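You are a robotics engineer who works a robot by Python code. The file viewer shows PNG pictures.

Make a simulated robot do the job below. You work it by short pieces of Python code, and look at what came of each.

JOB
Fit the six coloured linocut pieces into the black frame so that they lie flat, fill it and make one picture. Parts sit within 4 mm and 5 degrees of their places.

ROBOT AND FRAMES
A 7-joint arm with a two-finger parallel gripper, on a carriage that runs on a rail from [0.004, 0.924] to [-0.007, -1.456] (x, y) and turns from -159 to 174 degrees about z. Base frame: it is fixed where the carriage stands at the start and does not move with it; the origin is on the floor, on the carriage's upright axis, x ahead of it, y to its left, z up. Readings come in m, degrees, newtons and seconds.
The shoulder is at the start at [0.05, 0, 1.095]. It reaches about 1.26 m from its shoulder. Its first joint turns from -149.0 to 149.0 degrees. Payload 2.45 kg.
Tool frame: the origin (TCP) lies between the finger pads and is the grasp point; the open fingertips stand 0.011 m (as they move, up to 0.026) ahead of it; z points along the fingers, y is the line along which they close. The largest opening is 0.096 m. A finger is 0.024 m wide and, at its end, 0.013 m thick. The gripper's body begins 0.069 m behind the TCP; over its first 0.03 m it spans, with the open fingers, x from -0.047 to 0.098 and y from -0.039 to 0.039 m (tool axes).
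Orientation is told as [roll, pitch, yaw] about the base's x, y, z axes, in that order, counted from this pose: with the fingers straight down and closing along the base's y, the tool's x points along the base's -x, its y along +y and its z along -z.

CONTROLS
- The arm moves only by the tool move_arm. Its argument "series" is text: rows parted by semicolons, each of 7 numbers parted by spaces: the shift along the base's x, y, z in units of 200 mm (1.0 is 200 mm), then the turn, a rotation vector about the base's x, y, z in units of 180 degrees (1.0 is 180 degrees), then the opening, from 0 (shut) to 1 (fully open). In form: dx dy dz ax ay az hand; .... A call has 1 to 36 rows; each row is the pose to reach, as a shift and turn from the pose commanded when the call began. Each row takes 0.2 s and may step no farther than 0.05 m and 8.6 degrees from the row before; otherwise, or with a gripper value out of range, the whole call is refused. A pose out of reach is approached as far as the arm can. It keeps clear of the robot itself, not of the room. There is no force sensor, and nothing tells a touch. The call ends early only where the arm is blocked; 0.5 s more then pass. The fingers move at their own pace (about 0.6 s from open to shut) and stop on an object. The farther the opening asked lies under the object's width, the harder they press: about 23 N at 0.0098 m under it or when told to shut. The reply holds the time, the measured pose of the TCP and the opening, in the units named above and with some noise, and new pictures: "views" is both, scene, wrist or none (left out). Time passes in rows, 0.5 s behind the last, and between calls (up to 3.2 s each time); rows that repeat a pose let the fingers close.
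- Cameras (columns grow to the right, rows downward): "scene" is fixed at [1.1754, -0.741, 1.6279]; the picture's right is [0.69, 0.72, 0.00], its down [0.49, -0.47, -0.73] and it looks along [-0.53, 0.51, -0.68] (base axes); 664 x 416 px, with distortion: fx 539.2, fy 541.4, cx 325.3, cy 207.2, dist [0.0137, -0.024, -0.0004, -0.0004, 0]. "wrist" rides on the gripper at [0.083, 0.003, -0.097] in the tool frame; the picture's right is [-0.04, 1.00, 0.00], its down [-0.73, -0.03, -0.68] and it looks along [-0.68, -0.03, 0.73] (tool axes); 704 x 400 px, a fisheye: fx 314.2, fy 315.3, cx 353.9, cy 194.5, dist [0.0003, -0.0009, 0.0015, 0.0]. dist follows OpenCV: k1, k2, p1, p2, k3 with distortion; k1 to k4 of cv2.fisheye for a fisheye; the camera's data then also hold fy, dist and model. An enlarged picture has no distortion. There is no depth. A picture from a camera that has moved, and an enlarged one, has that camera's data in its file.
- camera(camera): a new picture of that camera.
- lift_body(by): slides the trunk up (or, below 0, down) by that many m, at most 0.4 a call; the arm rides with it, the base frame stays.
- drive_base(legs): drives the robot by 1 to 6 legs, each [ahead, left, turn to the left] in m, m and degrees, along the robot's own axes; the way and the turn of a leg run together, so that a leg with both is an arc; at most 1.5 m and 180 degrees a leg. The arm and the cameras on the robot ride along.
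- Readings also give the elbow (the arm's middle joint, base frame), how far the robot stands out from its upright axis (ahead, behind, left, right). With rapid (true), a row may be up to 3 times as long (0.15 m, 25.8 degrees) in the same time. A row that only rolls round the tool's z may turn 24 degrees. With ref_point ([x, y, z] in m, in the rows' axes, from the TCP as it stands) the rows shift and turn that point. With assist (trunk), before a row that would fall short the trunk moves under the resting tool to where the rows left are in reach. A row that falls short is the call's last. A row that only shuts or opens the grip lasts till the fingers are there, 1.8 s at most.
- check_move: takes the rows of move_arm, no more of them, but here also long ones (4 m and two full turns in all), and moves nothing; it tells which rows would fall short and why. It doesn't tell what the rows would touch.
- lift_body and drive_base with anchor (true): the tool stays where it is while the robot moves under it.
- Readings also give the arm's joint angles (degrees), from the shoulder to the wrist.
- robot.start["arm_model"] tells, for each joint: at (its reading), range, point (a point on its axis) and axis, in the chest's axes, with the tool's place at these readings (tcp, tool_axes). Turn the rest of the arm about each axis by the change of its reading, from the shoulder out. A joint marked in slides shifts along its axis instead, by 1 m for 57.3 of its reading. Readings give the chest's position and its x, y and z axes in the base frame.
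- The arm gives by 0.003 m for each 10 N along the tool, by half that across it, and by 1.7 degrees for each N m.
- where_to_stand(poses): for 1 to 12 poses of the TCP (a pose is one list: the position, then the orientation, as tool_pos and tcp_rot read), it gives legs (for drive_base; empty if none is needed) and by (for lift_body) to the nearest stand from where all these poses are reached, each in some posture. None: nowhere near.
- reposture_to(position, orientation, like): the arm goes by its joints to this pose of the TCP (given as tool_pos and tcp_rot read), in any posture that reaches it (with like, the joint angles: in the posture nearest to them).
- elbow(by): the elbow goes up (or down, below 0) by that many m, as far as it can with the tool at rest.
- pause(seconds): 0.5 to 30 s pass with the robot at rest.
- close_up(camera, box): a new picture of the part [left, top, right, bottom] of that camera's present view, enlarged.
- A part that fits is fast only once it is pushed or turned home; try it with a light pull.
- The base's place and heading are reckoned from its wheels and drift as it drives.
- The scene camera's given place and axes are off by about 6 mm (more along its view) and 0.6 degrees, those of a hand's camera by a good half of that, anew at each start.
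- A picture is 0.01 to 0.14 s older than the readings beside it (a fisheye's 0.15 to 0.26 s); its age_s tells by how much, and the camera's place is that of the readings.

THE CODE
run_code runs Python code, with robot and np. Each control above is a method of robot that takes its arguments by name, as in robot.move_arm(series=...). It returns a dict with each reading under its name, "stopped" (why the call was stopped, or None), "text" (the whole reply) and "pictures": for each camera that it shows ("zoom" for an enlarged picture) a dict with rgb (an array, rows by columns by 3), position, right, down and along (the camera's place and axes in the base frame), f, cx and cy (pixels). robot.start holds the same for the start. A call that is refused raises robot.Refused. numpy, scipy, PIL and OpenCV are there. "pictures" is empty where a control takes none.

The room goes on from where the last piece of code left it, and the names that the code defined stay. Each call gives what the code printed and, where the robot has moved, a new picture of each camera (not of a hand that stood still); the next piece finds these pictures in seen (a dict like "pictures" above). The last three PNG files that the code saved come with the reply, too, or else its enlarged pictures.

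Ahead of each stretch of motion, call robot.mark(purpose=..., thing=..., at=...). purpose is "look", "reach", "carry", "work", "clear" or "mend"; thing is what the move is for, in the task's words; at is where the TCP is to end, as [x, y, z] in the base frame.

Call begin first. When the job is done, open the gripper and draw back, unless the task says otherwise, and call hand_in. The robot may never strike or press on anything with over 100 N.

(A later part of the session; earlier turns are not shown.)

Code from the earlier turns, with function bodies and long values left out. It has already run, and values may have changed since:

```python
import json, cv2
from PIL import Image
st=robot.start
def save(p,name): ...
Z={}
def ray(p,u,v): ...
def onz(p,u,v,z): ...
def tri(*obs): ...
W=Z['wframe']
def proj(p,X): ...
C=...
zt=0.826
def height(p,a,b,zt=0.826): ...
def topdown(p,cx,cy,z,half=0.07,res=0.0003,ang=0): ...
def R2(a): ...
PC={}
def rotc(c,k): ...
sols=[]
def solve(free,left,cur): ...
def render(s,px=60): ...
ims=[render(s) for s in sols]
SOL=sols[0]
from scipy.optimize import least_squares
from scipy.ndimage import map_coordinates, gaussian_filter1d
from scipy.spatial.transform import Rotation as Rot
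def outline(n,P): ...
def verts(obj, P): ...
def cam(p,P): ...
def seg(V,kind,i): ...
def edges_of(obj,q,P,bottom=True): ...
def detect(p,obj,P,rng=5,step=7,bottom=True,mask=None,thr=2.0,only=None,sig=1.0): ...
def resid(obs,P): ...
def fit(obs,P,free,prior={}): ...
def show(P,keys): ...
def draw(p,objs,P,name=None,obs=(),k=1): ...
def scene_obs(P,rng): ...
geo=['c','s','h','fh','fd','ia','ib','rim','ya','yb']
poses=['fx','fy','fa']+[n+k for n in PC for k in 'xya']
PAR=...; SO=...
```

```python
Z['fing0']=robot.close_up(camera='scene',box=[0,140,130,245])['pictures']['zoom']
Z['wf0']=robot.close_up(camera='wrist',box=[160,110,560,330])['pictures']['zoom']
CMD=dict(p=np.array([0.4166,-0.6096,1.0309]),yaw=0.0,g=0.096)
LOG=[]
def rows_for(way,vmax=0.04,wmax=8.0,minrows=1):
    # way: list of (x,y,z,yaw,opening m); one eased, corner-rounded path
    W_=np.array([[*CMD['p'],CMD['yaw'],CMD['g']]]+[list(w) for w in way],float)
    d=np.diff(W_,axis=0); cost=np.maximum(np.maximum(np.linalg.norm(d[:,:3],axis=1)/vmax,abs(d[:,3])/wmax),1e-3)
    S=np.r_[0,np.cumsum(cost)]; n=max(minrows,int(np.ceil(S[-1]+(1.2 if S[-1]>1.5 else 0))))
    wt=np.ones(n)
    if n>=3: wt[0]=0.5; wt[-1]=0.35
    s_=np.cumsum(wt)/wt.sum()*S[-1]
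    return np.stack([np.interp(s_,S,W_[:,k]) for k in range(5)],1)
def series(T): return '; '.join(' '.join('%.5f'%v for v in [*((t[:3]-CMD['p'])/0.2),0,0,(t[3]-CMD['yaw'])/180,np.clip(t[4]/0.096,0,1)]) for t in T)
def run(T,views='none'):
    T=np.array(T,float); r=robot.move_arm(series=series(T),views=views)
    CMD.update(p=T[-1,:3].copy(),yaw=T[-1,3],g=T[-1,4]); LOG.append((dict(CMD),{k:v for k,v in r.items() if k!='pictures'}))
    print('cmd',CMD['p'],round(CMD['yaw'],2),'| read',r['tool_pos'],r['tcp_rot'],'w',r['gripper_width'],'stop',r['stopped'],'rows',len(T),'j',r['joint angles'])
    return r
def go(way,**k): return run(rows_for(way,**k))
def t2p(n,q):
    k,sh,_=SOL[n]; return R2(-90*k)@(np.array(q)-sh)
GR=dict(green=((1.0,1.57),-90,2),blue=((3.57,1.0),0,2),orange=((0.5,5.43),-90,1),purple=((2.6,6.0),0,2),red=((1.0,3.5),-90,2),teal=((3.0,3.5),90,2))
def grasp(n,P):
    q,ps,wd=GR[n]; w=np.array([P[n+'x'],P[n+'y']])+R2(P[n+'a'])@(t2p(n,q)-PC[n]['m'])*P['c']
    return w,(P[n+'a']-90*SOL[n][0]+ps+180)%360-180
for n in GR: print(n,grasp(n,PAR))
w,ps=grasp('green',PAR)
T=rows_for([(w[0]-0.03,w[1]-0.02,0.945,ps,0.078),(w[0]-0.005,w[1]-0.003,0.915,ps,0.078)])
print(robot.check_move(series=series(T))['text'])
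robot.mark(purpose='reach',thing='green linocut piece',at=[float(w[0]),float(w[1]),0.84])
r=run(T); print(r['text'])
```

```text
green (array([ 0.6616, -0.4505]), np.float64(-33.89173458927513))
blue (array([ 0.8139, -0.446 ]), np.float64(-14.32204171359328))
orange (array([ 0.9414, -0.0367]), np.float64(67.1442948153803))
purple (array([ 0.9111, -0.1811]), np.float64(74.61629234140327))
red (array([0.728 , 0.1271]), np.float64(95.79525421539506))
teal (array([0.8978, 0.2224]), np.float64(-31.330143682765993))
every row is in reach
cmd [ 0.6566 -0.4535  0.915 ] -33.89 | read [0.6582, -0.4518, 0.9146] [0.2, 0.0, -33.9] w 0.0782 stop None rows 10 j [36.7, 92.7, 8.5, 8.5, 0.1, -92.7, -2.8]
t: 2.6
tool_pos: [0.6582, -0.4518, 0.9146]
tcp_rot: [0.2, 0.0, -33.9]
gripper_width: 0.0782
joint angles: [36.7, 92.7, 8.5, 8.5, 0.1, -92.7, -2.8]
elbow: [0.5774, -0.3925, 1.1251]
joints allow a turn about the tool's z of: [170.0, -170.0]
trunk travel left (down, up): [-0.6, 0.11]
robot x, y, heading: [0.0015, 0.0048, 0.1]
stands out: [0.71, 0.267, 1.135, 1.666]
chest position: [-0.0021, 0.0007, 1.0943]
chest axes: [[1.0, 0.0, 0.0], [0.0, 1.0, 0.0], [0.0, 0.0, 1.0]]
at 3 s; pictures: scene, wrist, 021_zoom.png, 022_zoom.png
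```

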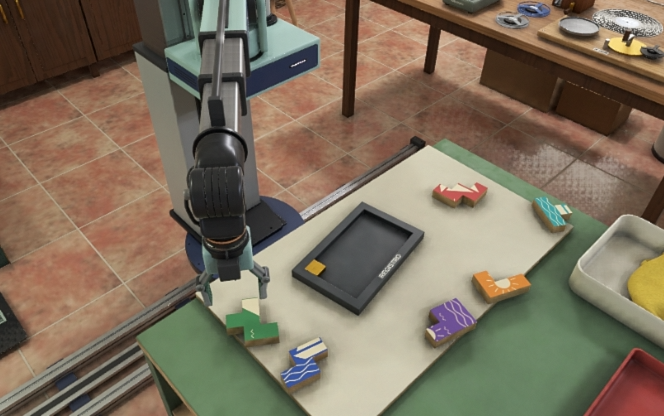

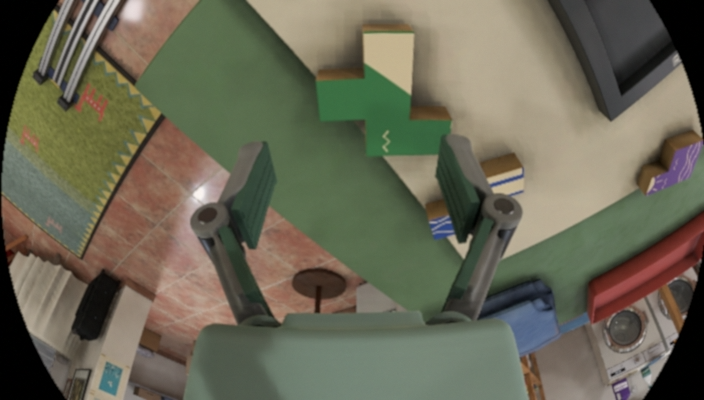

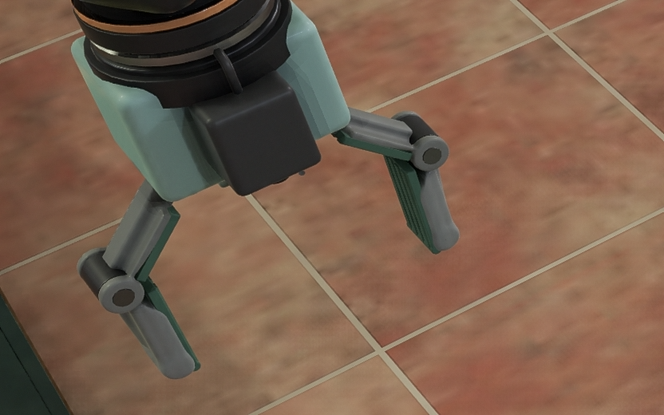

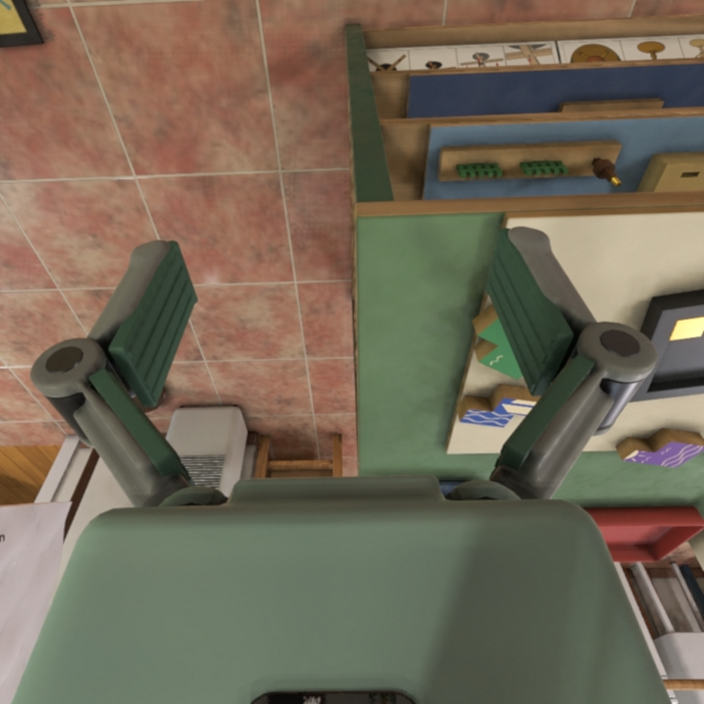

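```python
print(seen['wrist']['position'],seen['wrist']['along'],seen['wrist']['right'])
def zoom(c,b): return robot.close_up(camera=c,box=[int(round(v)) for v in b])['pictures']['zoom']
Z['g1']=zoom('wrist',[300,10,470,175]); Z['g1f']=zoom('wrist',[545,0,700,130]); Z['g1p']=zoom('wrist',[625,120,704,205]);Z['g1b']=zoom('wrist',[410,120,540,255])
Z['g1L']=zoom('wrist',[185,130,305,250]); Z['g1s']=zoom('scene',[180,255,290,324])
for k in['g1','g1f','g1p','g1b','g1L','g1s']: print(k,Z[k]['f'],Z[k]['rgb'].shape)
Image.fromarray(np.hstack([draw(Z['g1'],['green'],PAR),draw(Z['g1f'],['out','inn'],PAR)])).save('a.png')
Image.fromarray(np.hstack([Z['g1L']['rgb'],Z['g1b']['rgb']])).save('b.png'); save(Z['g1s'],'c.png')
```

```text
[ 0.5898 -0.4034  1.0106] [ 0.5479 -0.3983 -0.7356] [0.5893 0.8079 0.0014]
g1 1101.9 (704, 704, 3)
g1f 369.3 (704, 704, 3)
g1p 319.2 (704, 704, 3)
g1b 1387.1 (704, 704, 3)
g1L 1567.9 (704, 704, 3)
g1s 3258.1 (415, 664, 3)
at 3 s; pictures: a.png, b.png, c.png
```

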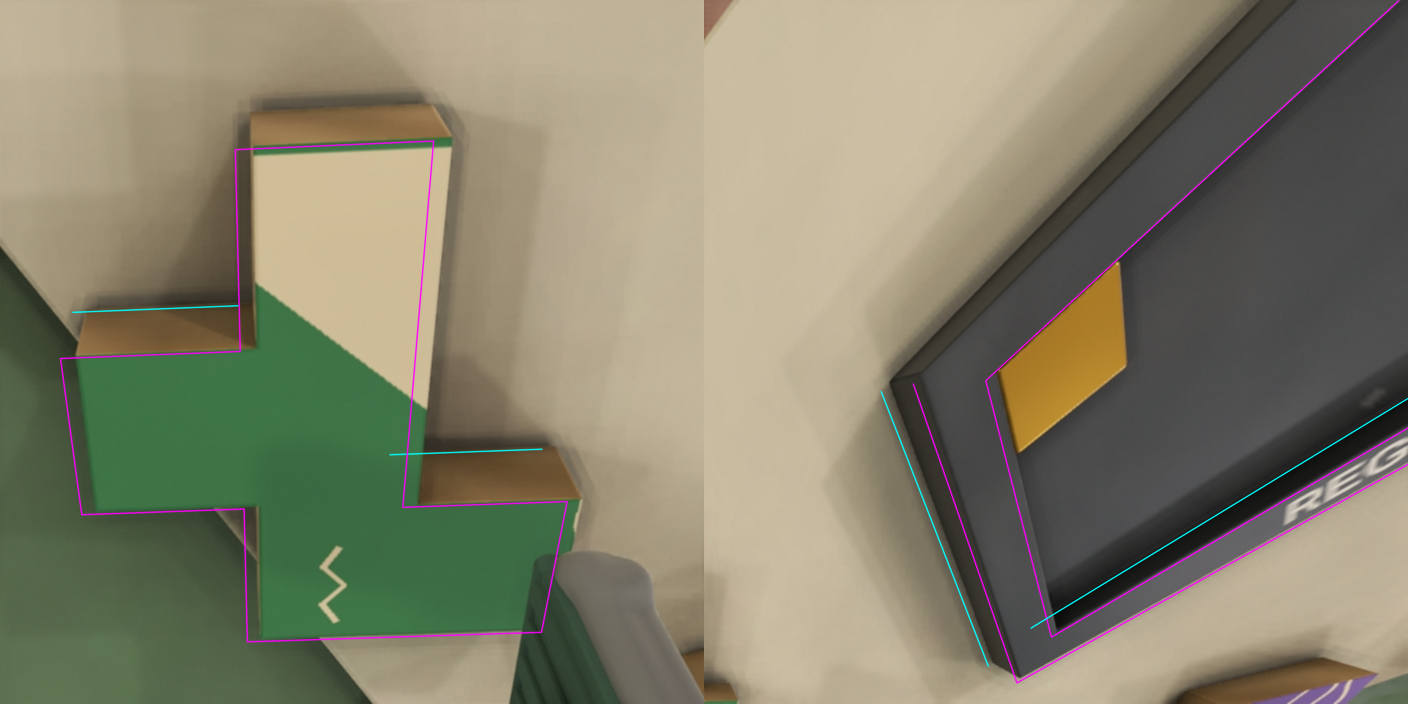

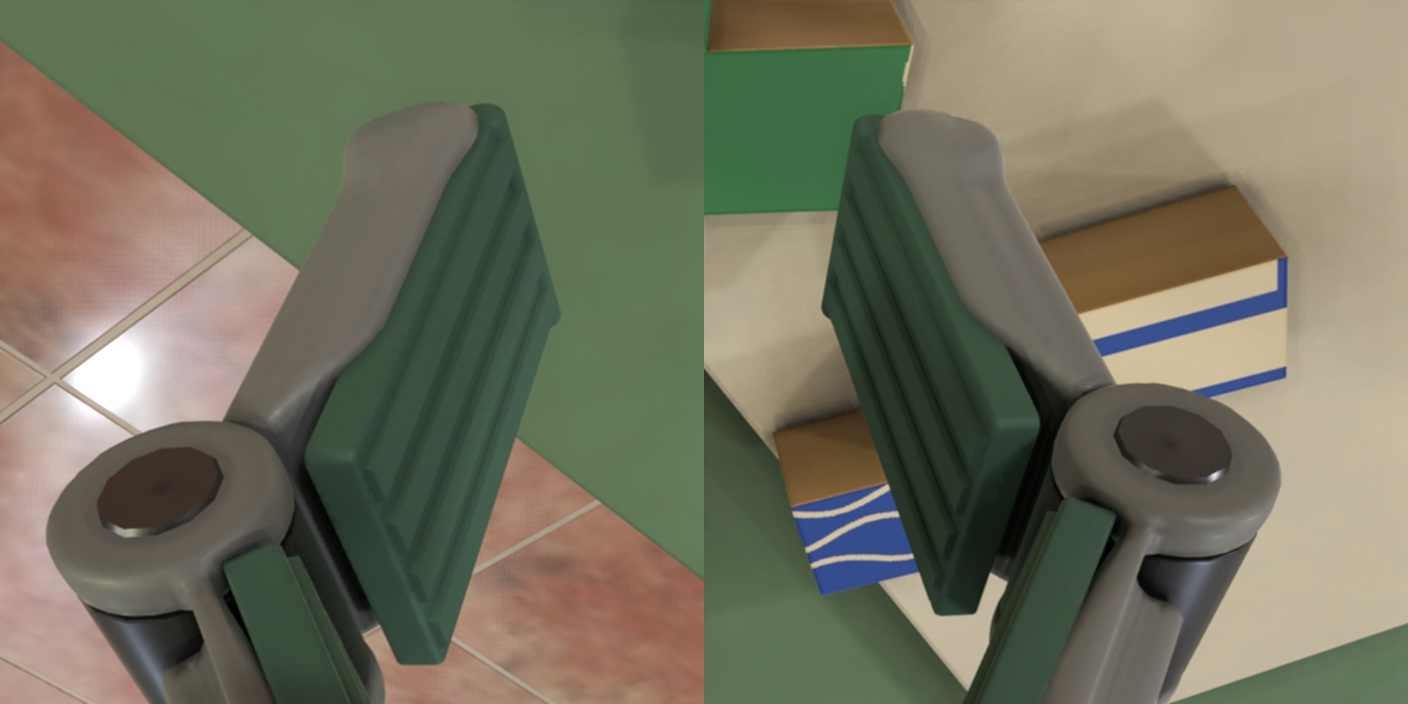

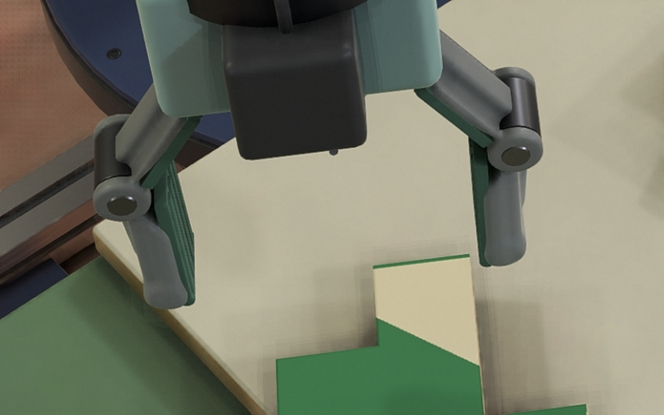

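```python
VIEWS={}
def vid(p):
    key=tuple(np.round(np.r_[p['position'],p['right']],4))
    if key not in VIEWS: VIEWS[key]='v%d_'%len(VIEWS)
    return VIEWS[key]
def isang(k): return (k.endswith('a') and k not in('ia','ya')) or k[-1] in '345' or k.endswith('tilt')
def cam(p,P):
    Rm=np.array([p['right'],p['down'],p['along']]).T; U,_,V=np.linalg.svd(Rm); Rm=U@V
    if abs(p['position'][2]-1.6279)<1e-3: d=np.array([P['s%d'%i] for i in range(6)])
    else:
        v=vid(p); d=np.array([P['w%d'%i]+P.get(v+str(i),0.0) for i in range(6)])
    t=np.array(p['position'])+Rm@d[:3]; Rm=Rm@Rot.from_rotvec(np.radians(d[3:])).as_matrix()
    q=dict(p); q.update(position=t,right=Rm[:,0],down=Rm[:,1],along=Rm[:,2]); return q
def fit(obs,P,free,prior={},sig=0.7,verbose=True):
    sc=np.array([1.0 if isang(k) else 1e-3 for k in free]); x0=np.array([P.get(k,0.0) for k in free])/sc
    def f(x):
        Q=dict(P);Q.update(zip(free,(x+x0)*sc)); r=np.concatenate(resid(obs,Q))
        r=np.sign(r)*np.sqrt(np.log1p((r/sig)**2))*sig
        return np.r_[r,[(Q[k]-m)/s_ for k,(m,s_) in prior.items() if k in free]]
    s_=least_squares(f,0*x0,max_nfev=60)
    Q=dict(P);Q.update(zip(free,(s_.x+x0)*sc)); r=np.concatenate(resid(obs,Q))
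    if verbose: print('n',len(r),'med',np.median(abs(r)).round(3),'>1.5px',(abs(r)>1.5).mean().round(3))
    return Q
def show(P,keys): print({k:round(float(P.get(k,0))*(1 if isang(k) else 1000),2) for k in keys})
K6=lambda k:[k+str(i) for i in range(6)]
def pri(k,a,b): return {k+str(i):(0,a if i<3 else b) for i in range(6)}
def allpri():
    d={**pri('s',.006,.6),**pri('w',.003,.35)}; d['s2']=(0,.01)
    for v in VIEWS.values(): d.update(pri(v,.0006,.1))
    return d
def w_obs(P,rng):
    o=[]
    o+=detect(Z['g1'],'green',P,rng=rng,sig=1.5)
    for k in['out','inn','yel']: o+=detect(Z['g1f'],k,P,rng=rng,thr=1.0,sig=1.5)+detect(Z['wframe'],k,P,rng=min(rng,6),thr=1.0,sig=1.5)
    o+=detect(Z['g1b'],'blue',P,rng=rng,sig=1.5)+detect(Z['g1p'],'purple',P,rng=rng,sig=1.5)
    for k in['red','orange','purple']: o+=detect(Z['wframe'],k,P,rng=min(rng,6),sig=1.5)
    return o
P1=dict(PAR); v1=vid(Z['g1']); v0=vid(Z['wframe'])
P1[v1+'0']=-0.0025
for rng in (10,5):
    WO=w_obs(P1,rng); P1=fit(WO,P1,K6(v1)+K6(v0),{**pri(v1,.005,.5),**pri(v0,.005,.5)},sig=2)
for it in range(2):
    WO=w_obs(P1,4)
    P1=fit(WO+SO,P1,geo+['zb','yh']+poses+K6('s')+K6('w')+K6(v0)+K6(v1),allpri())
    show(P1,geo+['zb','yh']);show(P1,poses);show(P1,K6('s')+K6('w'));show(P1,K6(v0)+K6(v1))
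Image.fromarray(np.vstack([np.hstack([draw(Z['g1'],['green'],P1,obs=WO),draw(Z['g1f'],['out','inn','yel'],P1,obs=WO)]),np.hstack([draw(Z['g1b'],['blue'],P1,obs=WO),draw(Z['wframe'],['out','inn','yel']+list(PC),P1,obs=WO)])])).save('a.png')
```

```text
n 1465 med 0.717 >1.5px 0.297
n 1428 med 0.61 >1.5px 0.251
n 3462 med 0.265 >1.5px 0.054
{'c': 29.94, 's': 0.45, 'h': 21.53, 'fh': 19.67, 'fd': 11.99, 'ia': 121.55, 'ib': 211.4, 'rim': 16.91, 'ya': 30.2, 'yb': 30.28, 'zb': 808.6, 'yh': -0.34}
{'fx': 689.1, 'fy': -175.79, 'fa': 10.29, 'redx': 720.9, 'redy': 117.62, 'reda': 5.6, 'tealx': 893.77, 'tealy': 211.42, 'teala': -31.64, 'orangex': 929.16, 'orangey': -45.21, 'orangea': -23.07, 'purplex': 912.85, 'purpley': -180.12, 'purplea': -15.66, 'greenx': 676.57, 'greeny': -439.62, 'greena': -34.18, 'bluex': 799.28, 'bluey': -425.04, 'bluea': -14.59}
{'s0': -3.21, 's1': 1.09, 's2': 9.93, 's3': 0.05, 's4': 0.25, 's5': -0.59, 'w0': -0.44, 'w1': -0.11, 'w2': -1.19, 'w3': -0.16, 'w4': -0.04, 'w5': 0.23}
{'v1_0': -0.12, 'v1_1': 0.17, 'v1_2': -0.11, 'v1_3': 0.01, 'v1_4': 0.02, 'v1_5': -0.05, 'v0_0': 0.1, 'v0_1': -0.17, 'v0_2': 0.06, 'v0_3': -0.02, 'v0_4': -0.02, 'v0_5': 0.07}
n 3472 med 0.252 >1.5px 0.051
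{'c': 29.93, 's': 0.45, 'h': 21.59, 'fh': 19.68, 'fd': 12.0, 'ia': 121.53, 'ib': 211.38, 'rim': 16.9, 'ya': 30.24, 'yb': 30.24, 'zb': 808.6, 'yh': -0.29}
{'fx': 688.88, 'fy': -175.67, 'fa': 10.3, 'redx': 720.65, 'redy': 117.65, 'reda': 5.6, 'tealx': 893.45, 'tealy': 211.46, 'teala': -31.64, 'orangex': 928.86, 'orangey': -45.14, 'orangea': -23.07, 'purplex': 912.57, 'purpley': -180.01, 'purplea': -15.66, 'greenx': 676.44, 'greeny': -439.44, 'greena': -34.17, 'bluex': 799.09, 'bluey': -424.88, 'bluea': -14.58}
{'s0': -3.3, 's1': 1.07, 's2': 10.43, 's3': 0.06, 's4': 0.25, 's5': -0.59, 'w0': -0.27, 'w1': -0.24, 'w2': -1.34, 'w3': -0.16, 'w4': -0.06, 'w5': 0.22}
{'v1_0': -0.13, 'v1_1': 0.13, 'v1_2': -0.09, 'v1_3': 0.0, 'v1_4': 0.03, 'v1_5': -0.04, 'v0_0': 0.12, 'v0_1': -0.14, 'v0_2': 0.04, 'v0_3': -0.02, 'v0_4': -0.03, 'v0_5': 0.05}
at 3 s; pictures: a.png
```

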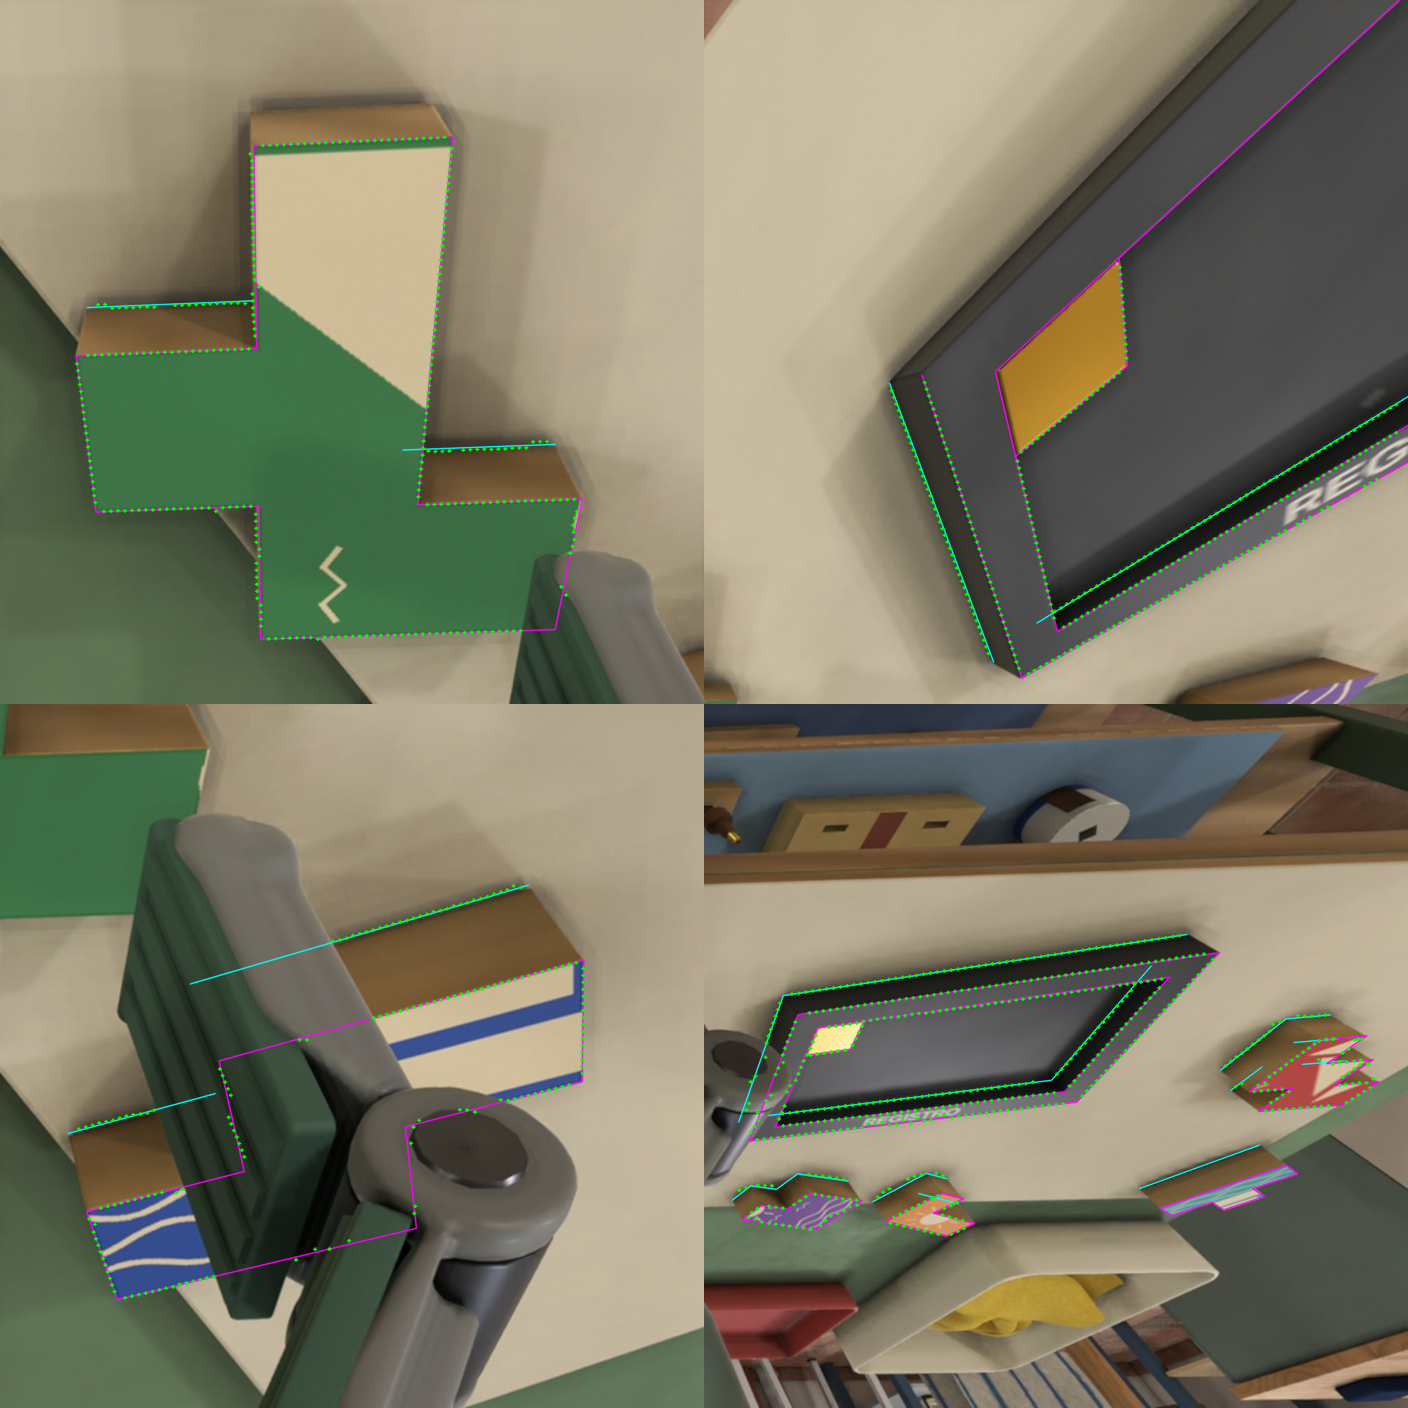

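```python
PAR=P1; BA=WO+SO
def toolR(rot):
    return Rot.from_euler('xyz',rot,degrees=True).as_matrix()@np.diag([-1,1,-1.])
rd=LOG[-1][1]; Rt=toolR(rd['tcp_rot']); tp=np.array(rd['tool_pos'])
def totool(X): return (Rt.T@(X-tp))*1000
qL,qR,qS=cam(Z['g1L'],PAR),cam(Z['g1b'],PAR),cam(Z['g1s'],PAR)
for nm,a,b in[('Ltip',(qL,560,314),(qS,194,304)),('Rtip',(qR,118,310),(qS,479,265)),('Rbase',(qR,233,612),(qS,470,142)),('Lbase',(qL,443,660),(qS,166,192))]:
    X,e=tri(a,b); print(nm,totool(X),np.array(e)*1000)
def onx(q,u,v,x):
    o,d=ray(q,u,v); o=totool(o); d=Rt.T@d; return o+d*(x-o[0])/d[0]
print('cam',totool(qL['position']))
for x in(10,11,12):
    print(x,'near tips',onx(qL,498,104,x),onx(qR,154,116,x),'far tips',onx(qL,561,314,-x),onx(qR,117,310,-x))
    print(x,'near base',onx(qL,356,462,x),onx(qR,294,424,x),'far base',onx(qL,443,662,-x),onx(qR,233,612,-x))
im=cv2.resize(Z['g1s']['rgb'][120:330,80:560].astype(np.uint8),None,fx=3,fy=3,interpolation=cv2.INTER_CUBIC); Image.fromarray(im).save('c.png')
```

```text
Ltip [-13.6242 -40.0319  20.7686] [0.3468 0.3468]
Rtip [-13.3811  38.3507  20.2448] [0.0448 0.0448]
Rbase [ -7.8925  39.0424 -25.3828] [0.8673 0.8673]
Lbase [-10.4194 -40.8188 -23.6392] [0.259 0.259]
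cam [ 84.9365   2.2569 -96.6939]
10 near tips [ 10.     -41.077   21.8055] [10.     38.9697 21.9343] far tips [-10.     -38.7227  16.4247] [-10.      36.9607  16.2248]
10 near base [ 10.     -41.4221 -22.3292] [ 10.      40.2244 -21.6179] far base [-10.     -40.3199 -24.1133] [-10.      38.9508 -23.759 ]
11 near tips [ 11.     -40.4988  20.2242] [11.     38.4798 20.3513] far tips [-11.     -39.1544  17.6162] [-11.      37.3263  17.4142]
11 near base [ 11.     -40.8392 -23.3216] [ 11.      39.7177 -22.6197] far base [-11.     -40.7684 -23.3487] [-11.      39.3373 -22.9907]
12 near tips [ 12.     -39.9205  18.6428] [12.     37.9899 18.7682] far tips [-12.     -39.586   18.8077] [-12.      37.6918  18.6036]
12 near base [ 12.     -40.2563 -24.314 ] [ 12.      39.2111 -23.6216] far base [-12.     -41.2169 -22.5842] [-12.      39.7238 -22.2225]
at 3 s; pictures: c.png
```

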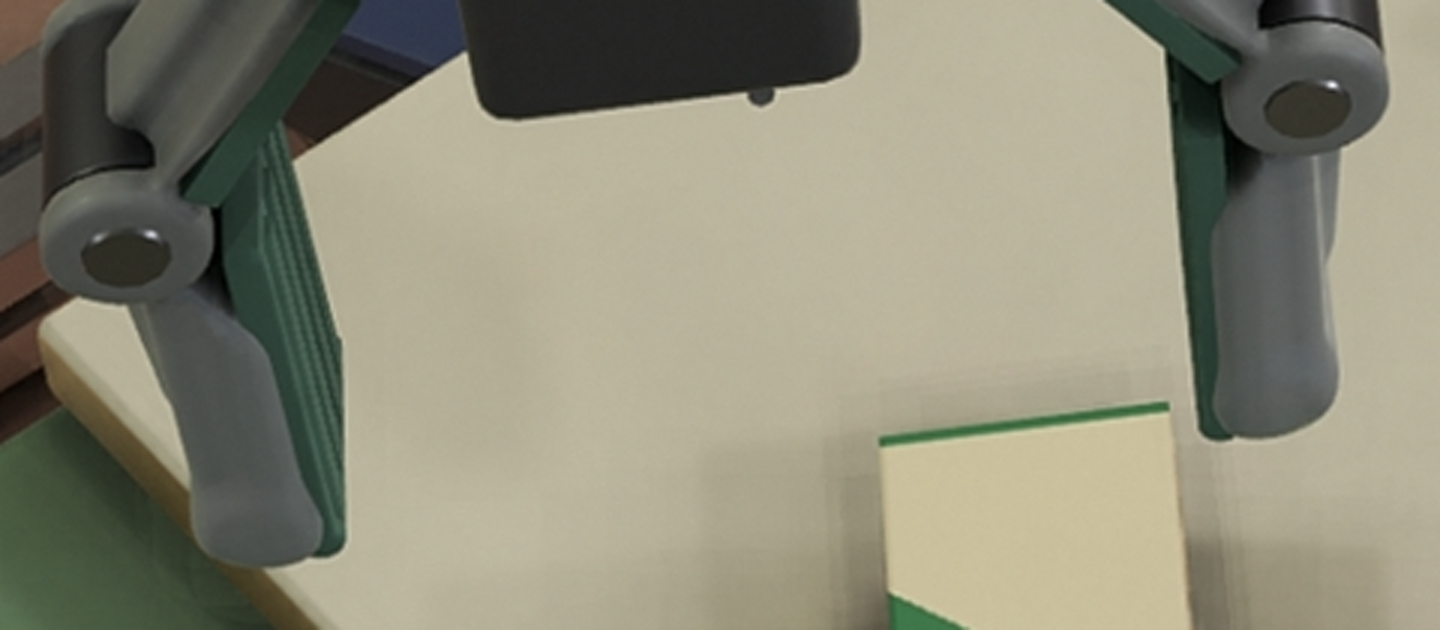

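```python
q=cam(Z['g1'],PAR); Rc=np.array([q['right'],q['down'],q['along']]).T
MR=Rt.T@Rc; Mt=Rt.T@(q['position']-tp)+[0,0.00095,0]
def toolpose(p,P):
    q=cam(p,P); Rc=np.array([q['right'],q['down'],q['along']]).T; R_=Rc@MR.T
    return q['position']-R_@Mt, Rot.from_matrix(R_@np.diag([-1,1,-1.])).as_euler('xyz',degrees=True)
q0=cam(Z['wf0'],PAR); t0,e0=toolpose(Z['wf0'],PAR); R0=toolR(e0)
def onx2(q,t0,R0,u,v,x):
    o,d=ray(q,u,v); o=R0.T@(o-t0)*1000; d=R0.T@d; return o+d*(x-o[0])/d[0]
print('open tips',onx2(q0,t0,R0,177,241,12),onx2(q0,t0,R0,198,298,-12),onx2(q0,t0,R0,501,230,12),onx2(q0,t0,R0,484,288,-12))
def tipz(w): return 0.026-0.044+np.sqrt(0.044**2-(w/2-0.0149)**2)
print(tipz(.096),tipz(.078),tipz(.059),tipz(.029))
t,e=toolpose(Z['g1'],PAR); print(t,e,t-CMD['p'])
w,ps=grasp('green',PAR); tgt=np.r_[w,PAR['zb']+PAR['h']-0.008+tipz(.059)]
c=CMD['p']+tgt-t; y=CMD['yaw']+ps-e[2]; print(tgt,ps,c,y)
robot.mark(purpose='reach',thing='green linocut piece',at=tgt.round(4).tolist())
r=go([(c[0],c[1],c[2]+0.03,y,0.078),(*c,y,0.078)],vmax=0.025)
```

```text
open tips [ 12.     -47.394   11.2781] [-12.     -47.6795  12.6128] [12.     47.5194 10.9024] [-12.      47.5255  12.9856]
0.010989480850818967 0.018812905345815884 0.023507107825046062 0.025998181780614523
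[ 0.6577 -0.4526  0.9146] [  0.2   0.  -33.9] [ 0.0011  0.0009 -0.0004]
[ 0.6613 -0.4473  0.8457] -34.173880468757204 [ 0.6603 -0.4482  0.8461] -34.16561505803233
cmd [ 0.6603 -0.4482  0.8461] -34.17 | read [0.6605, -0.4468, 0.8462] [0.2, 0.0, -34.3] w 0.0782 stop None rows 4 j [36.2, 87.6, 8.5, 8.5, 0.2, -87.6, -1.9]
at 4 s; pictures: scene, wrist
```

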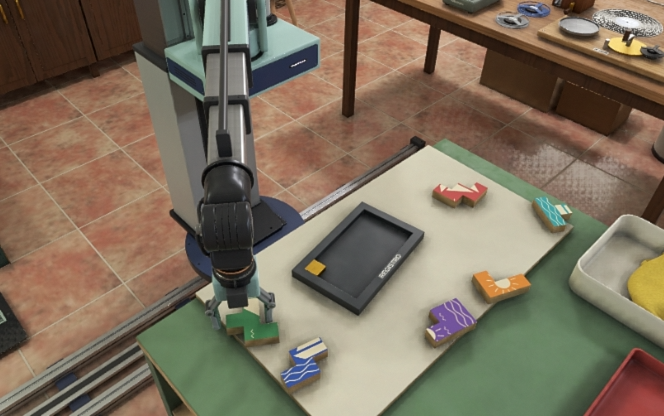

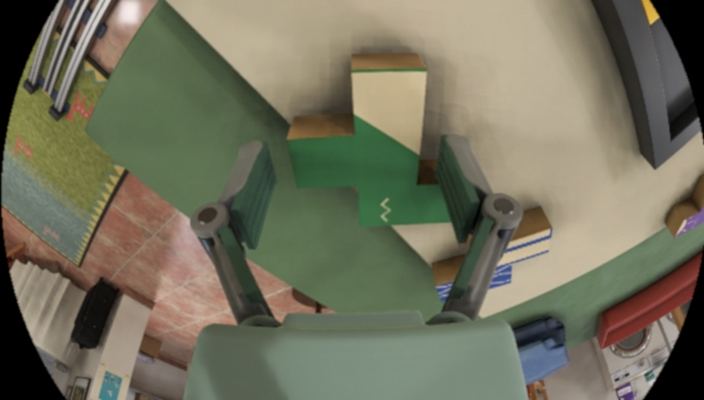

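```python
def box_of(p,pts,P,m=10):
    uv=proj(cam(p,P),pts); H,Wd=p['rgb'].shape[:2]
    return [max(0,uv[:,0].min()-m),max(0,uv[:,1].min()-m),min(Wd,uv[:,0].max()+m),min(H,uv[:,1].max()+m)]
def zobj(c,obj,P,m=10): return zoom(c,box_of(seen[c],np.vstack(verts(obj,P)),P,m))
def fingermask(p,P,w):
    t,e=toolpose(p,P); R_=toolR(e); q=cam(p,P); m=np.zeros(p['rgb'].shape[:2],np.uint8); tz=tipz(w)
    bx=[]
    for sg in(-1,1):
        bx.append([(x,sg*y,z) for x in(-.0125,.0125) for y in(w/2-.0005,w/2+.014) for z in(tz+.0005,tz-.046)])
        bx.append([(x,sg*y,z) for x in(-.014,.014) for y in(w/2+.002,w/2+.024) for z in(tz-.035,tz-.057)])
        bx.append([(x,sg*y,z) for x in(-.014,.014) for y,z in[(w/2+.002,tz-.05),(w/2+.022,tz-.05),(.014,-.07),(.036,-.07)]])
    bx.append([(x,y,z) for x in(-.047,.03) for y in(-.039,.039) for z in(-.069,-.075)])
    for b in bx:
        uv=proj(q,t+np.array(b)@R_.T); cv2.fillConvexPoly(m,cv2.convexHull(np.clip(uv,-5e3,5e3).astype(np.int32)),1)
    return cv2.dilate(m,np.ones((9,9),np.uint8))
Z['g2']=zobj('wrist','green',PAR); Z['g2b']=zobj('wrist','blue',PAR); Z['g2f']=zoom('wrist',[585,0,700,175])
v2=vid(Z['g2']); P1=dict(PAR)
def obs2(P,rng):
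    o=detect(Z['g2'],'green',P,rng=rng,sig=1.5,mask=fingermask(Z['g2'],P,.078))+detect(Z['g2b'],'blue',P,rng=rng,sig=1.5,mask=fingermask(Z['g2b'],P,.078))
    for k in['out','inn']: o+=detect(Z['g2f'],k,P,rng=min(rng,5),thr=1,sig=1.5)
    return o
for rng in(10,4):
    O=obs2(P1,rng); P1=fit(O,P1,K6(v2),pri(v2,.002,.3),sig=1 if rng<5 else 3); show(P1,K6(v2))
t,e=toolpose(Z['g2'],P1); print(t,e,'t-cmd',t-CMD['p'],'err',t-tgt, e[2]-ps)
im=draw(Z['g2'],['green'],P1,obs=O); im[fingermask(Z['g2'],P1,.078)>0]//=2
Image.fromarray(np.hstack([im,draw(Z['g2f'],['out','inn'],P1,obs=O)])).save('a.png')
save(zoom('scene',[190,285,300,354]),'b.png')
```

```text
n 472 med 0.679 >1.5px 0.286
{'v2_0': 0.68, 'v2_1': -0.59, 'v2_2': -1.93, 'v2_3': -0.58, 'v2_4': -0.28, 'v2_5': -0.2}
n 445 med 0.3 >1.5px 0.135
{'v2_0': 0.12, 'v2_1': 0.05, 'v2_2': -1.4, 'v2_3': -0.36, 'v2_4': -0.05, 'v2_5': -0.13}
[ 0.6615 -0.4476  0.8484] [  0.1378  -0.3463 -34.3441] t-cmd [0.0013 0.0006 0.0023] err [ 0.0002 -0.0003  0.0027] -0.17024994321843678
at 4 s; pictures: a.png, b.png
```

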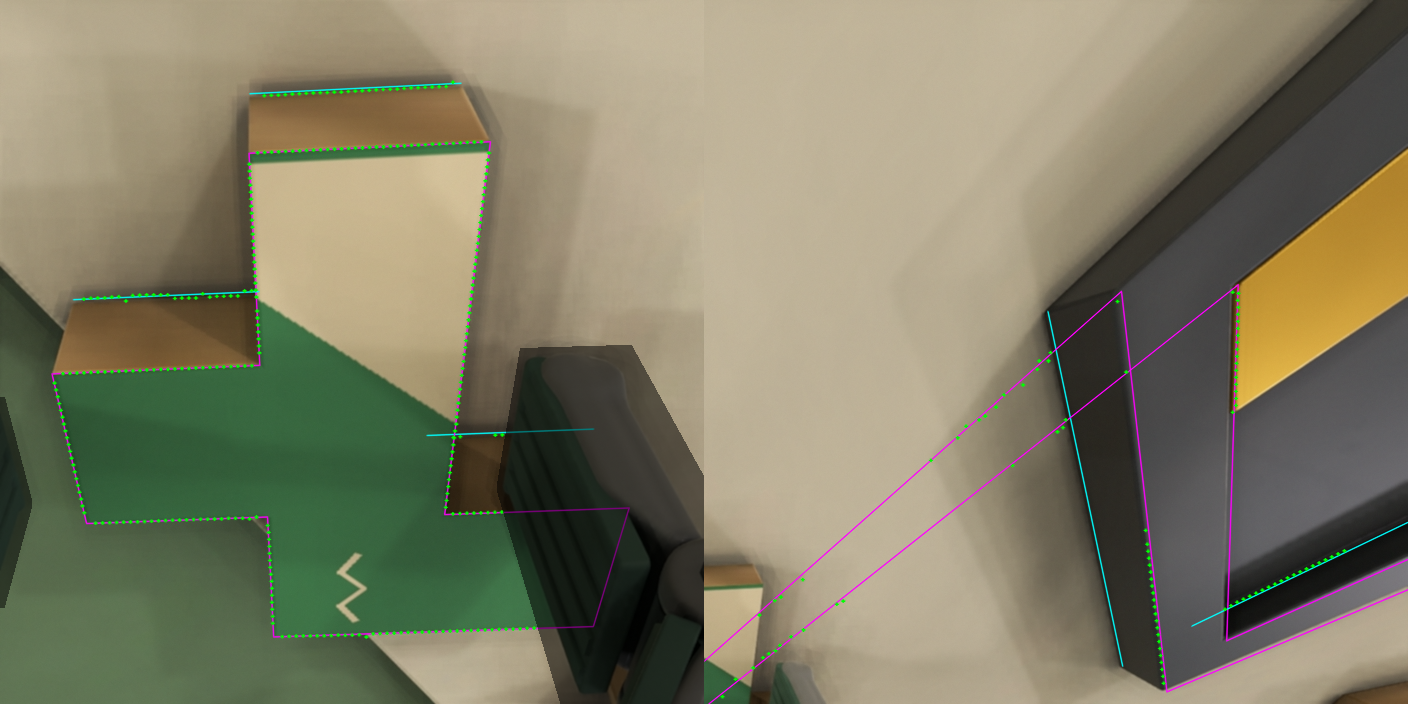

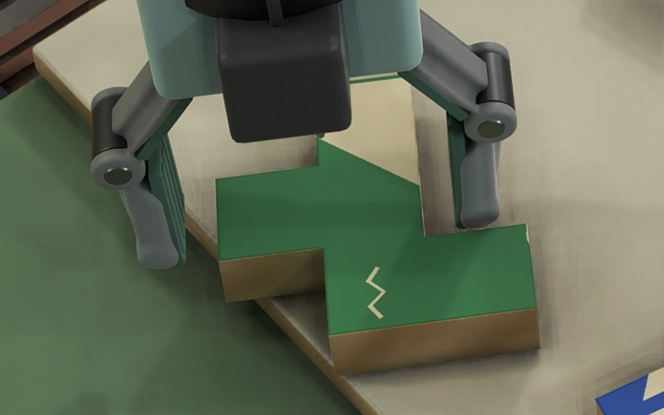

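```python
def pseg(q,A,B):
    da=(A-q['position'])@q['along']; db=(B-q['position'])@q['along']; m=0.03
    if da<m and db<m: return np.array([[-9e3,-9e3],[-9e3,-9.001e3]])
    if da<m: A=A+(B-A)*(m-da)/(db-da)
    elif db<m: B=B+(A-B)*(m-db)/(da-db)
    return proj(q,np.array([A,B]))
def occl(q,X,occ,P):
    # is X hidden by one of the prisms occ
    o=q['position']
    for ob in occ:
        T,B=verts(ob,P); poly=(T[:,:2]*1000).astype(np.float32)
        for z in np.linspace(B[0,2]+.0005,T[0,2],6):
            if z<X[2]+0.0008: continue
            Y=(X+(o-X)*(z-X[2])/(o[2]-X[2]))*1000
            if ob=='out':
                pin=(verts('inn',P)[0][:,:2]*1000).astype(np.float32)
                if cv2.pointPolygonTest(poly,(Y[0],Y[1]),True)>0.1 and cv2.pointPolygonTest(pin,(Y[0],Y[1]),True)<-0.1: return True
            elif cv2.pointPolygonTest(poly,(Y[0],Y[1]),True)>0.1: return True
    return False
def detect(p,obj,P,rng=5,step=7,bottom=True,mask=None,thr=2.0,only=None,sig=1.0,occ=()):
    q=cam(p,P); V=verts(obj,P); im=np.asarray(p['rgb']).astype(float); H,Wd=im.shape[:2]; obs=[]
    for kind,i in edges_of(obj,q,P,bottom):
        if only is not None and (kind,i) not in only: continue
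        A,B=seg(V,kind,i); a,b=pseg(q,A,B); L=np.linalg.norm(b-a)
        if L<12 or L>20000: continue
        t=(b-a)/L; nn=np.array([-t[1],t[0]]); pts=[]
        for s_ in np.arange(max(5,0.08*min(L,100)),L-max(5,0.08*min(L,100)),step):
            c0=a+t*s_
            if not(rng+4<c0[0]<Wd-rng-4 and rng+4<c0[1]<H-rng-4): continue
            if mask is not None and mask[int(c0[1]),int(c0[0])]: continue
            if occ:
                X=onz(q,*c0,A[2])
                if obj=='inn' and i in(0,3) and np.linalg.norm(X[:2]-V[0][0,:2])<0.032: continue
                if occl(q,X,occ,P): continue
            ks=np.arange(-rng-3,rng+3.01,0.25); g=c0+ks[:,None,None]*nn+np.arange(-3,3.1)[None,:,None]*t
            pr=np.stack([map_coordinates(im[...,ch],[g[...,1],g[...,0]],order=1).mean(1) for ch in range(3)],1)
            gr=np.linalg.norm(gaussian_filter1d(pr,4*sig,axis=0,order=1),axis=1)*4
            gr[:12]=0;gr[-12:]=0; k=gr.argmax()
            if gr[k]<thr or k<=12 or k>=len(ks)-13: continue
            pts.append(c0+nn*ks[k])
        if len(pts)>=2: obs.append(dict(p=p,obj=obj,kind=kind,i=i,uv=np.array(pts)))
    return obs
def resid(obs,P):
    cs={};vs={};out=[]
    for o in obs:
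        if id(o['p']) not in cs: cs[id(o['p'])]=cam(o['p'],P)
        ob=o['obj'];Q=P
        if ob not in vs: vs[ob]=verts(ob,Q)
        a,b=pseg(cs[id(o['p'])],*seg(vs[ob],o['kind'],o['i']));t=(b-a)/np.linalg.norm(b-a)
        out.append(((o['uv']-a)@[-t[1],t[0]])*o.get('w',1.0 if o['kind']=='t' else 0.4))
    return out
def draw(p,objs,P,name=None,obs=()):
    im=np.asarray(p['rgb']).astype(np.uint8).copy(); q=cam(p,P)
    for obj in objs:
        V=verts(obj,P)
        for kind,i in edges_of(obj,q,P):
            a,b=pseg(q,*seg(V,kind,i))
            if max(abs(a).max(),abs(b).max())<3e4: cv2.line(im,tuple((a*16).astype(int).tolist()),tuple((b*16).astype(int).tolist()),(255,0,255) if kind=='t' else (0,255,255),1,cv2.LINE_AA,4)
    for o in obs:
        if o['p'] is p:
            for u in o['uv']: cv2.circle(im,tuple((u*16).astype(int).tolist()),20,(0,255,0),-1,cv2.LINE_AA,4)
    if name: Image.fromarray(im).save(name)
    return im
FR=['out','inn','yel']
def det_all(p,objs,P,rng,w=None,occ=None):
    wr=abs(p['position'][2]-1.6279)>1e-3
    m=fingermask(p,P,w) if w is not None else None; o=[]
    for k in objs: o+=detect(p,k,P,rng=rng,sig=1.5 if wr else 1.0,mask=m,thr=1.0 if k in FR else 2.0,occ=occ if occ is not None else [x for x in objs if x!='inn'])
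    return o
P1=dict(PAR)
for rng in(8,4,4):
    O=det_all(Z['g2'],['green'],P1,rng,.078)+det_all(Z['g2b'],['blue'],P1,rng,.078)+det_all(Z['g2f'],FR,P1,rng)
    P1=fit(O,P1,K6(v2),pri(v2,.002,.3),sig=1 if rng<5 else 3); show(P1,K6(v2))
WO=det_all(Z['g1'],['green'],P1,4,.078)+det_all(Z['g1b'],['blue'],P1,4,.078)+det_all(Z['g1p'],['purple'],P1,4)+det_all(Z['g1f'],FR,P1,4)+det_all(Z['wframe'],FR+['red','orange','purple'],P1,3,.096)
SO=sum([det_all(Z[n],[n],P1,3) for n in PC],[])+sum([det_all(Z[v],FR,P1,3) for v in['fA','fB','fC']],[])
P1=fit(WO+SO+O,P1,geo+['zb','yh']+poses+K6('s')+K6('w')+K6(v0)+K6(v1)+K6(v2),allpri())
show(P1,geo+['zb','yh']);show(P1,poses);show(P1,K6('s')+K6('w'));show(P1,K6(v0)+K6(v1)+K6(v2))
for k in('g1','g2'):
    t,e=toolpose(Z[k],P1); print(t,e)
w,ps=grasp('green',P1); tgt=np.r_[w,P1['zb']+P1['h']-0.008+tipz(.059)]; print('err',t-tgt,e[2]-ps)
Image.fromarray(np.hstack([draw(Z['g2b'],['blue'],P1,obs=O),draw(Z['g2f'],FR,P1,obs=O)])).save('a.png')
```

```text
n 548 med 0.317 >1.5px 0.024
{'v2_0': -0.25, 'v2_1': 0.95, 'v2_2': -1.52, 'v2_3': -0.01, 'v2_4': 0.07, 'v2_5': 0.01}
n 665 med 0.307 >1.5px 0.002
{'v2_0': -0.19, 'v2_1': 0.89, 'v2_2': -1.55, 'v2_3': -0.03, 'v2_4': 0.04, 'v2_5': 0.0}
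n 666 med 0.263 >1.5px 0.003
{'v2_0': -0.2, 'v2_1': 0.88, 'v2_2': -1.55, 'v2_3': -0.04, 'v2_4': 0.04, 'v2_5': 0.0}
n 4002 med 0.231 >1.5px 0.019
{'c': 30.16, 's': 0.42, 'h': 21.97, 'fh': 19.94, 'fd': 12.02, 'ia': 122.46, 'ib': 213.04, 'rim': 17.07, 'ya': 30.44, 'yb': 30.47, 'zb': 805.77, 'yh': -0.31}
{'fx': 689.54, 'fy': -171.07, 'fa': 10.33, 'redx': 721.54, 'redy': 124.46, 'reda': 5.63, 'tealx': 895.67, 'tealy': 219.17, 'teala': -31.61, 'orangex': 931.54, 'orangey': -39.39, 'orangea': -23.03, 'purplex': 915.18, 'purpley': -175.33, 'purplea': -15.58, 'greenx': 677.16, 'greeny': -437.1, 'greena': -34.12, 'bluex': 800.91, 'bluey': -422.28, 'bluea': -14.52}
{'s0': 0.62, 's1': -0.02, 's2': 4.94, 's3': 0.04, 's4': 0.21, 's5': -0.61, 'w0': 1.64, 'w1': -2.02, 'w2': -2.25, 'w3': -0.21, 'w4': -0.02, 'w5': 0.2}
{'v1_0': -0.18, 'v1_1': -0.25, 'v1_2': -0.01, 'v1_3': 0.01, 'v1_4': -0.01, 'v1_5': 0.01, 'v0_0': 0.21, 'v0_1': -0.27, 'v0_2': 0.55, 'v0_3': -0.01, 'v0_4': -0.02, 'v0_5': 0.03, 'v2_0': 0.03, 'v2_1': 0.44, 'v2_2': -0.64, 'v2_3': -0.02, 'v2_4': 0.03, 'v2_5': -0.02}
[ 0.6576 -0.4499  0.9137] [  0.2032  -0.0374 -33.8253]
[ 0.6615 -0.445   0.8471] [  0.2915  -0.0462 -34.331 ]
err [-0.0005  0.      0.0039] -0.20730780901683943
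at 4 s; pictures: a.png
```

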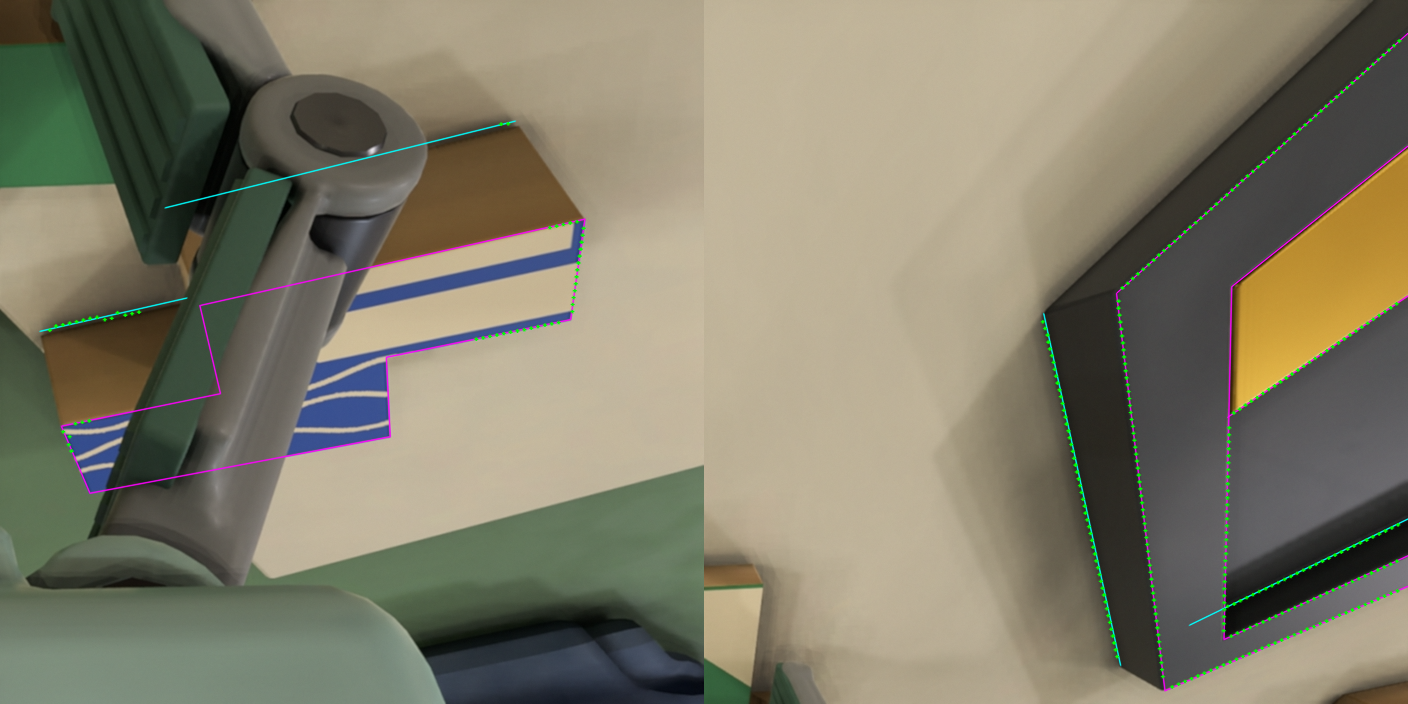

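```python
BA=WO+SO+O
P1=fit(BA,P1,geo+['zb','yh']+poses+K6('s')+K6('w')+K6(v0)+K6(v1)+K6(v2),{**allpri(),'c':(0.03,0.00002)})
show(P1,geo+['zb','yh']);show(P1,poses);show(P1,K6('s')+K6('w'));show(P1,K6(v0)+K6(v1)+K6(v2))
Z['g2s']=zoom('scene',[190,285,300,354])
print(Z['g1']['position'],Z['g2']['position'],seen['wrist']['position'])
t1,e1=toolpose(Z['g1'],P1);t2,e2=toolpose(Z['g2'],P1);print(t1,e1,t2,e2)
for u1,u2 in[((122,204),(119,174)),((516,156),(490,128))]:
    X=onx2(cam(Z['g1s'],P1),t1,toolR(e1),*u1,-14); Y=onx2(cam(Z['g2s'],P1),t2,toolR(e2),*u2,-14); print(X,Y)
print('tips',onx2(cam(Z['g2s'],P1),t2,toolR(e2),186,264,-12),onx2(cam(Z['g2s'],P1),t2,toolR(e2),457,227,-12))
w,ps=grasp('green',P1); tgt=np.r_[w,P1['zb']+P1['h']-0.008+tipz(.059)]; print('err',t2-tgt,e2[2]-ps)
im=cv2.resize(Z['g2s']['rgb'][90:300,80:560].astype(np.uint8),None,fx=3,fy=3,interpolation=cv2.INTER_CUBIC); Image.fromarray(im).save('c.png')
```

```text
n 4002 med 0.231 >1.5px 0.019
{'c': 30.0, 's': 0.42, 'h': 21.86, 'fh': 19.84, 'fd': 11.96, 'ia': 121.82, 'ib': 211.93, 'rim': 16.98, 'ya': 30.28, 'yb': 30.31, 'zb': 807.11, 'yh': -0.31}
{'fx': 689.56, 'fy': -174.07, 'fa': 10.33, 'redx': 721.4, 'redy': 119.92, 'reda': 5.62, 'tealx': 894.64, 'tealy': 214.11, 'teala': -31.62, 'orangex': 930.3, 'orangey': -43.11, 'orangea': -23.04, 'purplex': 914.03, 'purpley': -178.33, 'purplea': -15.58, 'greenx': 677.23, 'greeny': -438.71, 'greena': -34.13, 'bluex': 800.33, 'bluey': -423.98, 'bluea': -14.53}
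{'s0': -1.16, 's1': 0.95, 's2': 8.24, 's3': 0.04, 's4': 0.21, 's5': -0.61, 'w0': 0.54, 'w1': -0.63, 'w2': -1.49, 'w3': -0.2, 'w4': -0.03, 'w5': 0.2}
{'v1_0': -0.12, 'v1_1': -0.24, 'v1_2': 0.18, 'v1_3': 0.03, 'v1_4': -0.02, 'v1_5': 0.0, 'v0_0': 0.17, 'v0_1': -0.37, 'v0_2': 0.6, 'v0_3': -0.02, 'v0_4': -0.01, 'v0_5': 0.03, 'v2_0': -0.03, 'v2_1': 0.58, 'v2_2': -0.84, 'v2_3': -0.02, 'v2_4': 0.03, 'v2_5': -0.01}
[ 0.5898 -0.4034  1.0106] [ 0.5943 -0.398   0.9427] [ 0.5943 -0.398   0.9427]
[ 0.6582 -0.4517  0.9139] [  0.204   -0.0358 -33.8288] [ 0.662  -0.4468  0.8477] [  0.2934  -0.0448 -34.3344]
[-14.     -51.5345 -24.8663] [-14.     -51.6337 -23.6655]
[-14.      52.8396 -24.2752] [-14.      52.0315 -23.4277]
tips [-12.     -39.1618  25.0859] [-12.      39.5413  24.084 ]
err [-0.0001 -0.0002  0.0033] -0.20651758542004472
at 4 s; pictures: c.png
```

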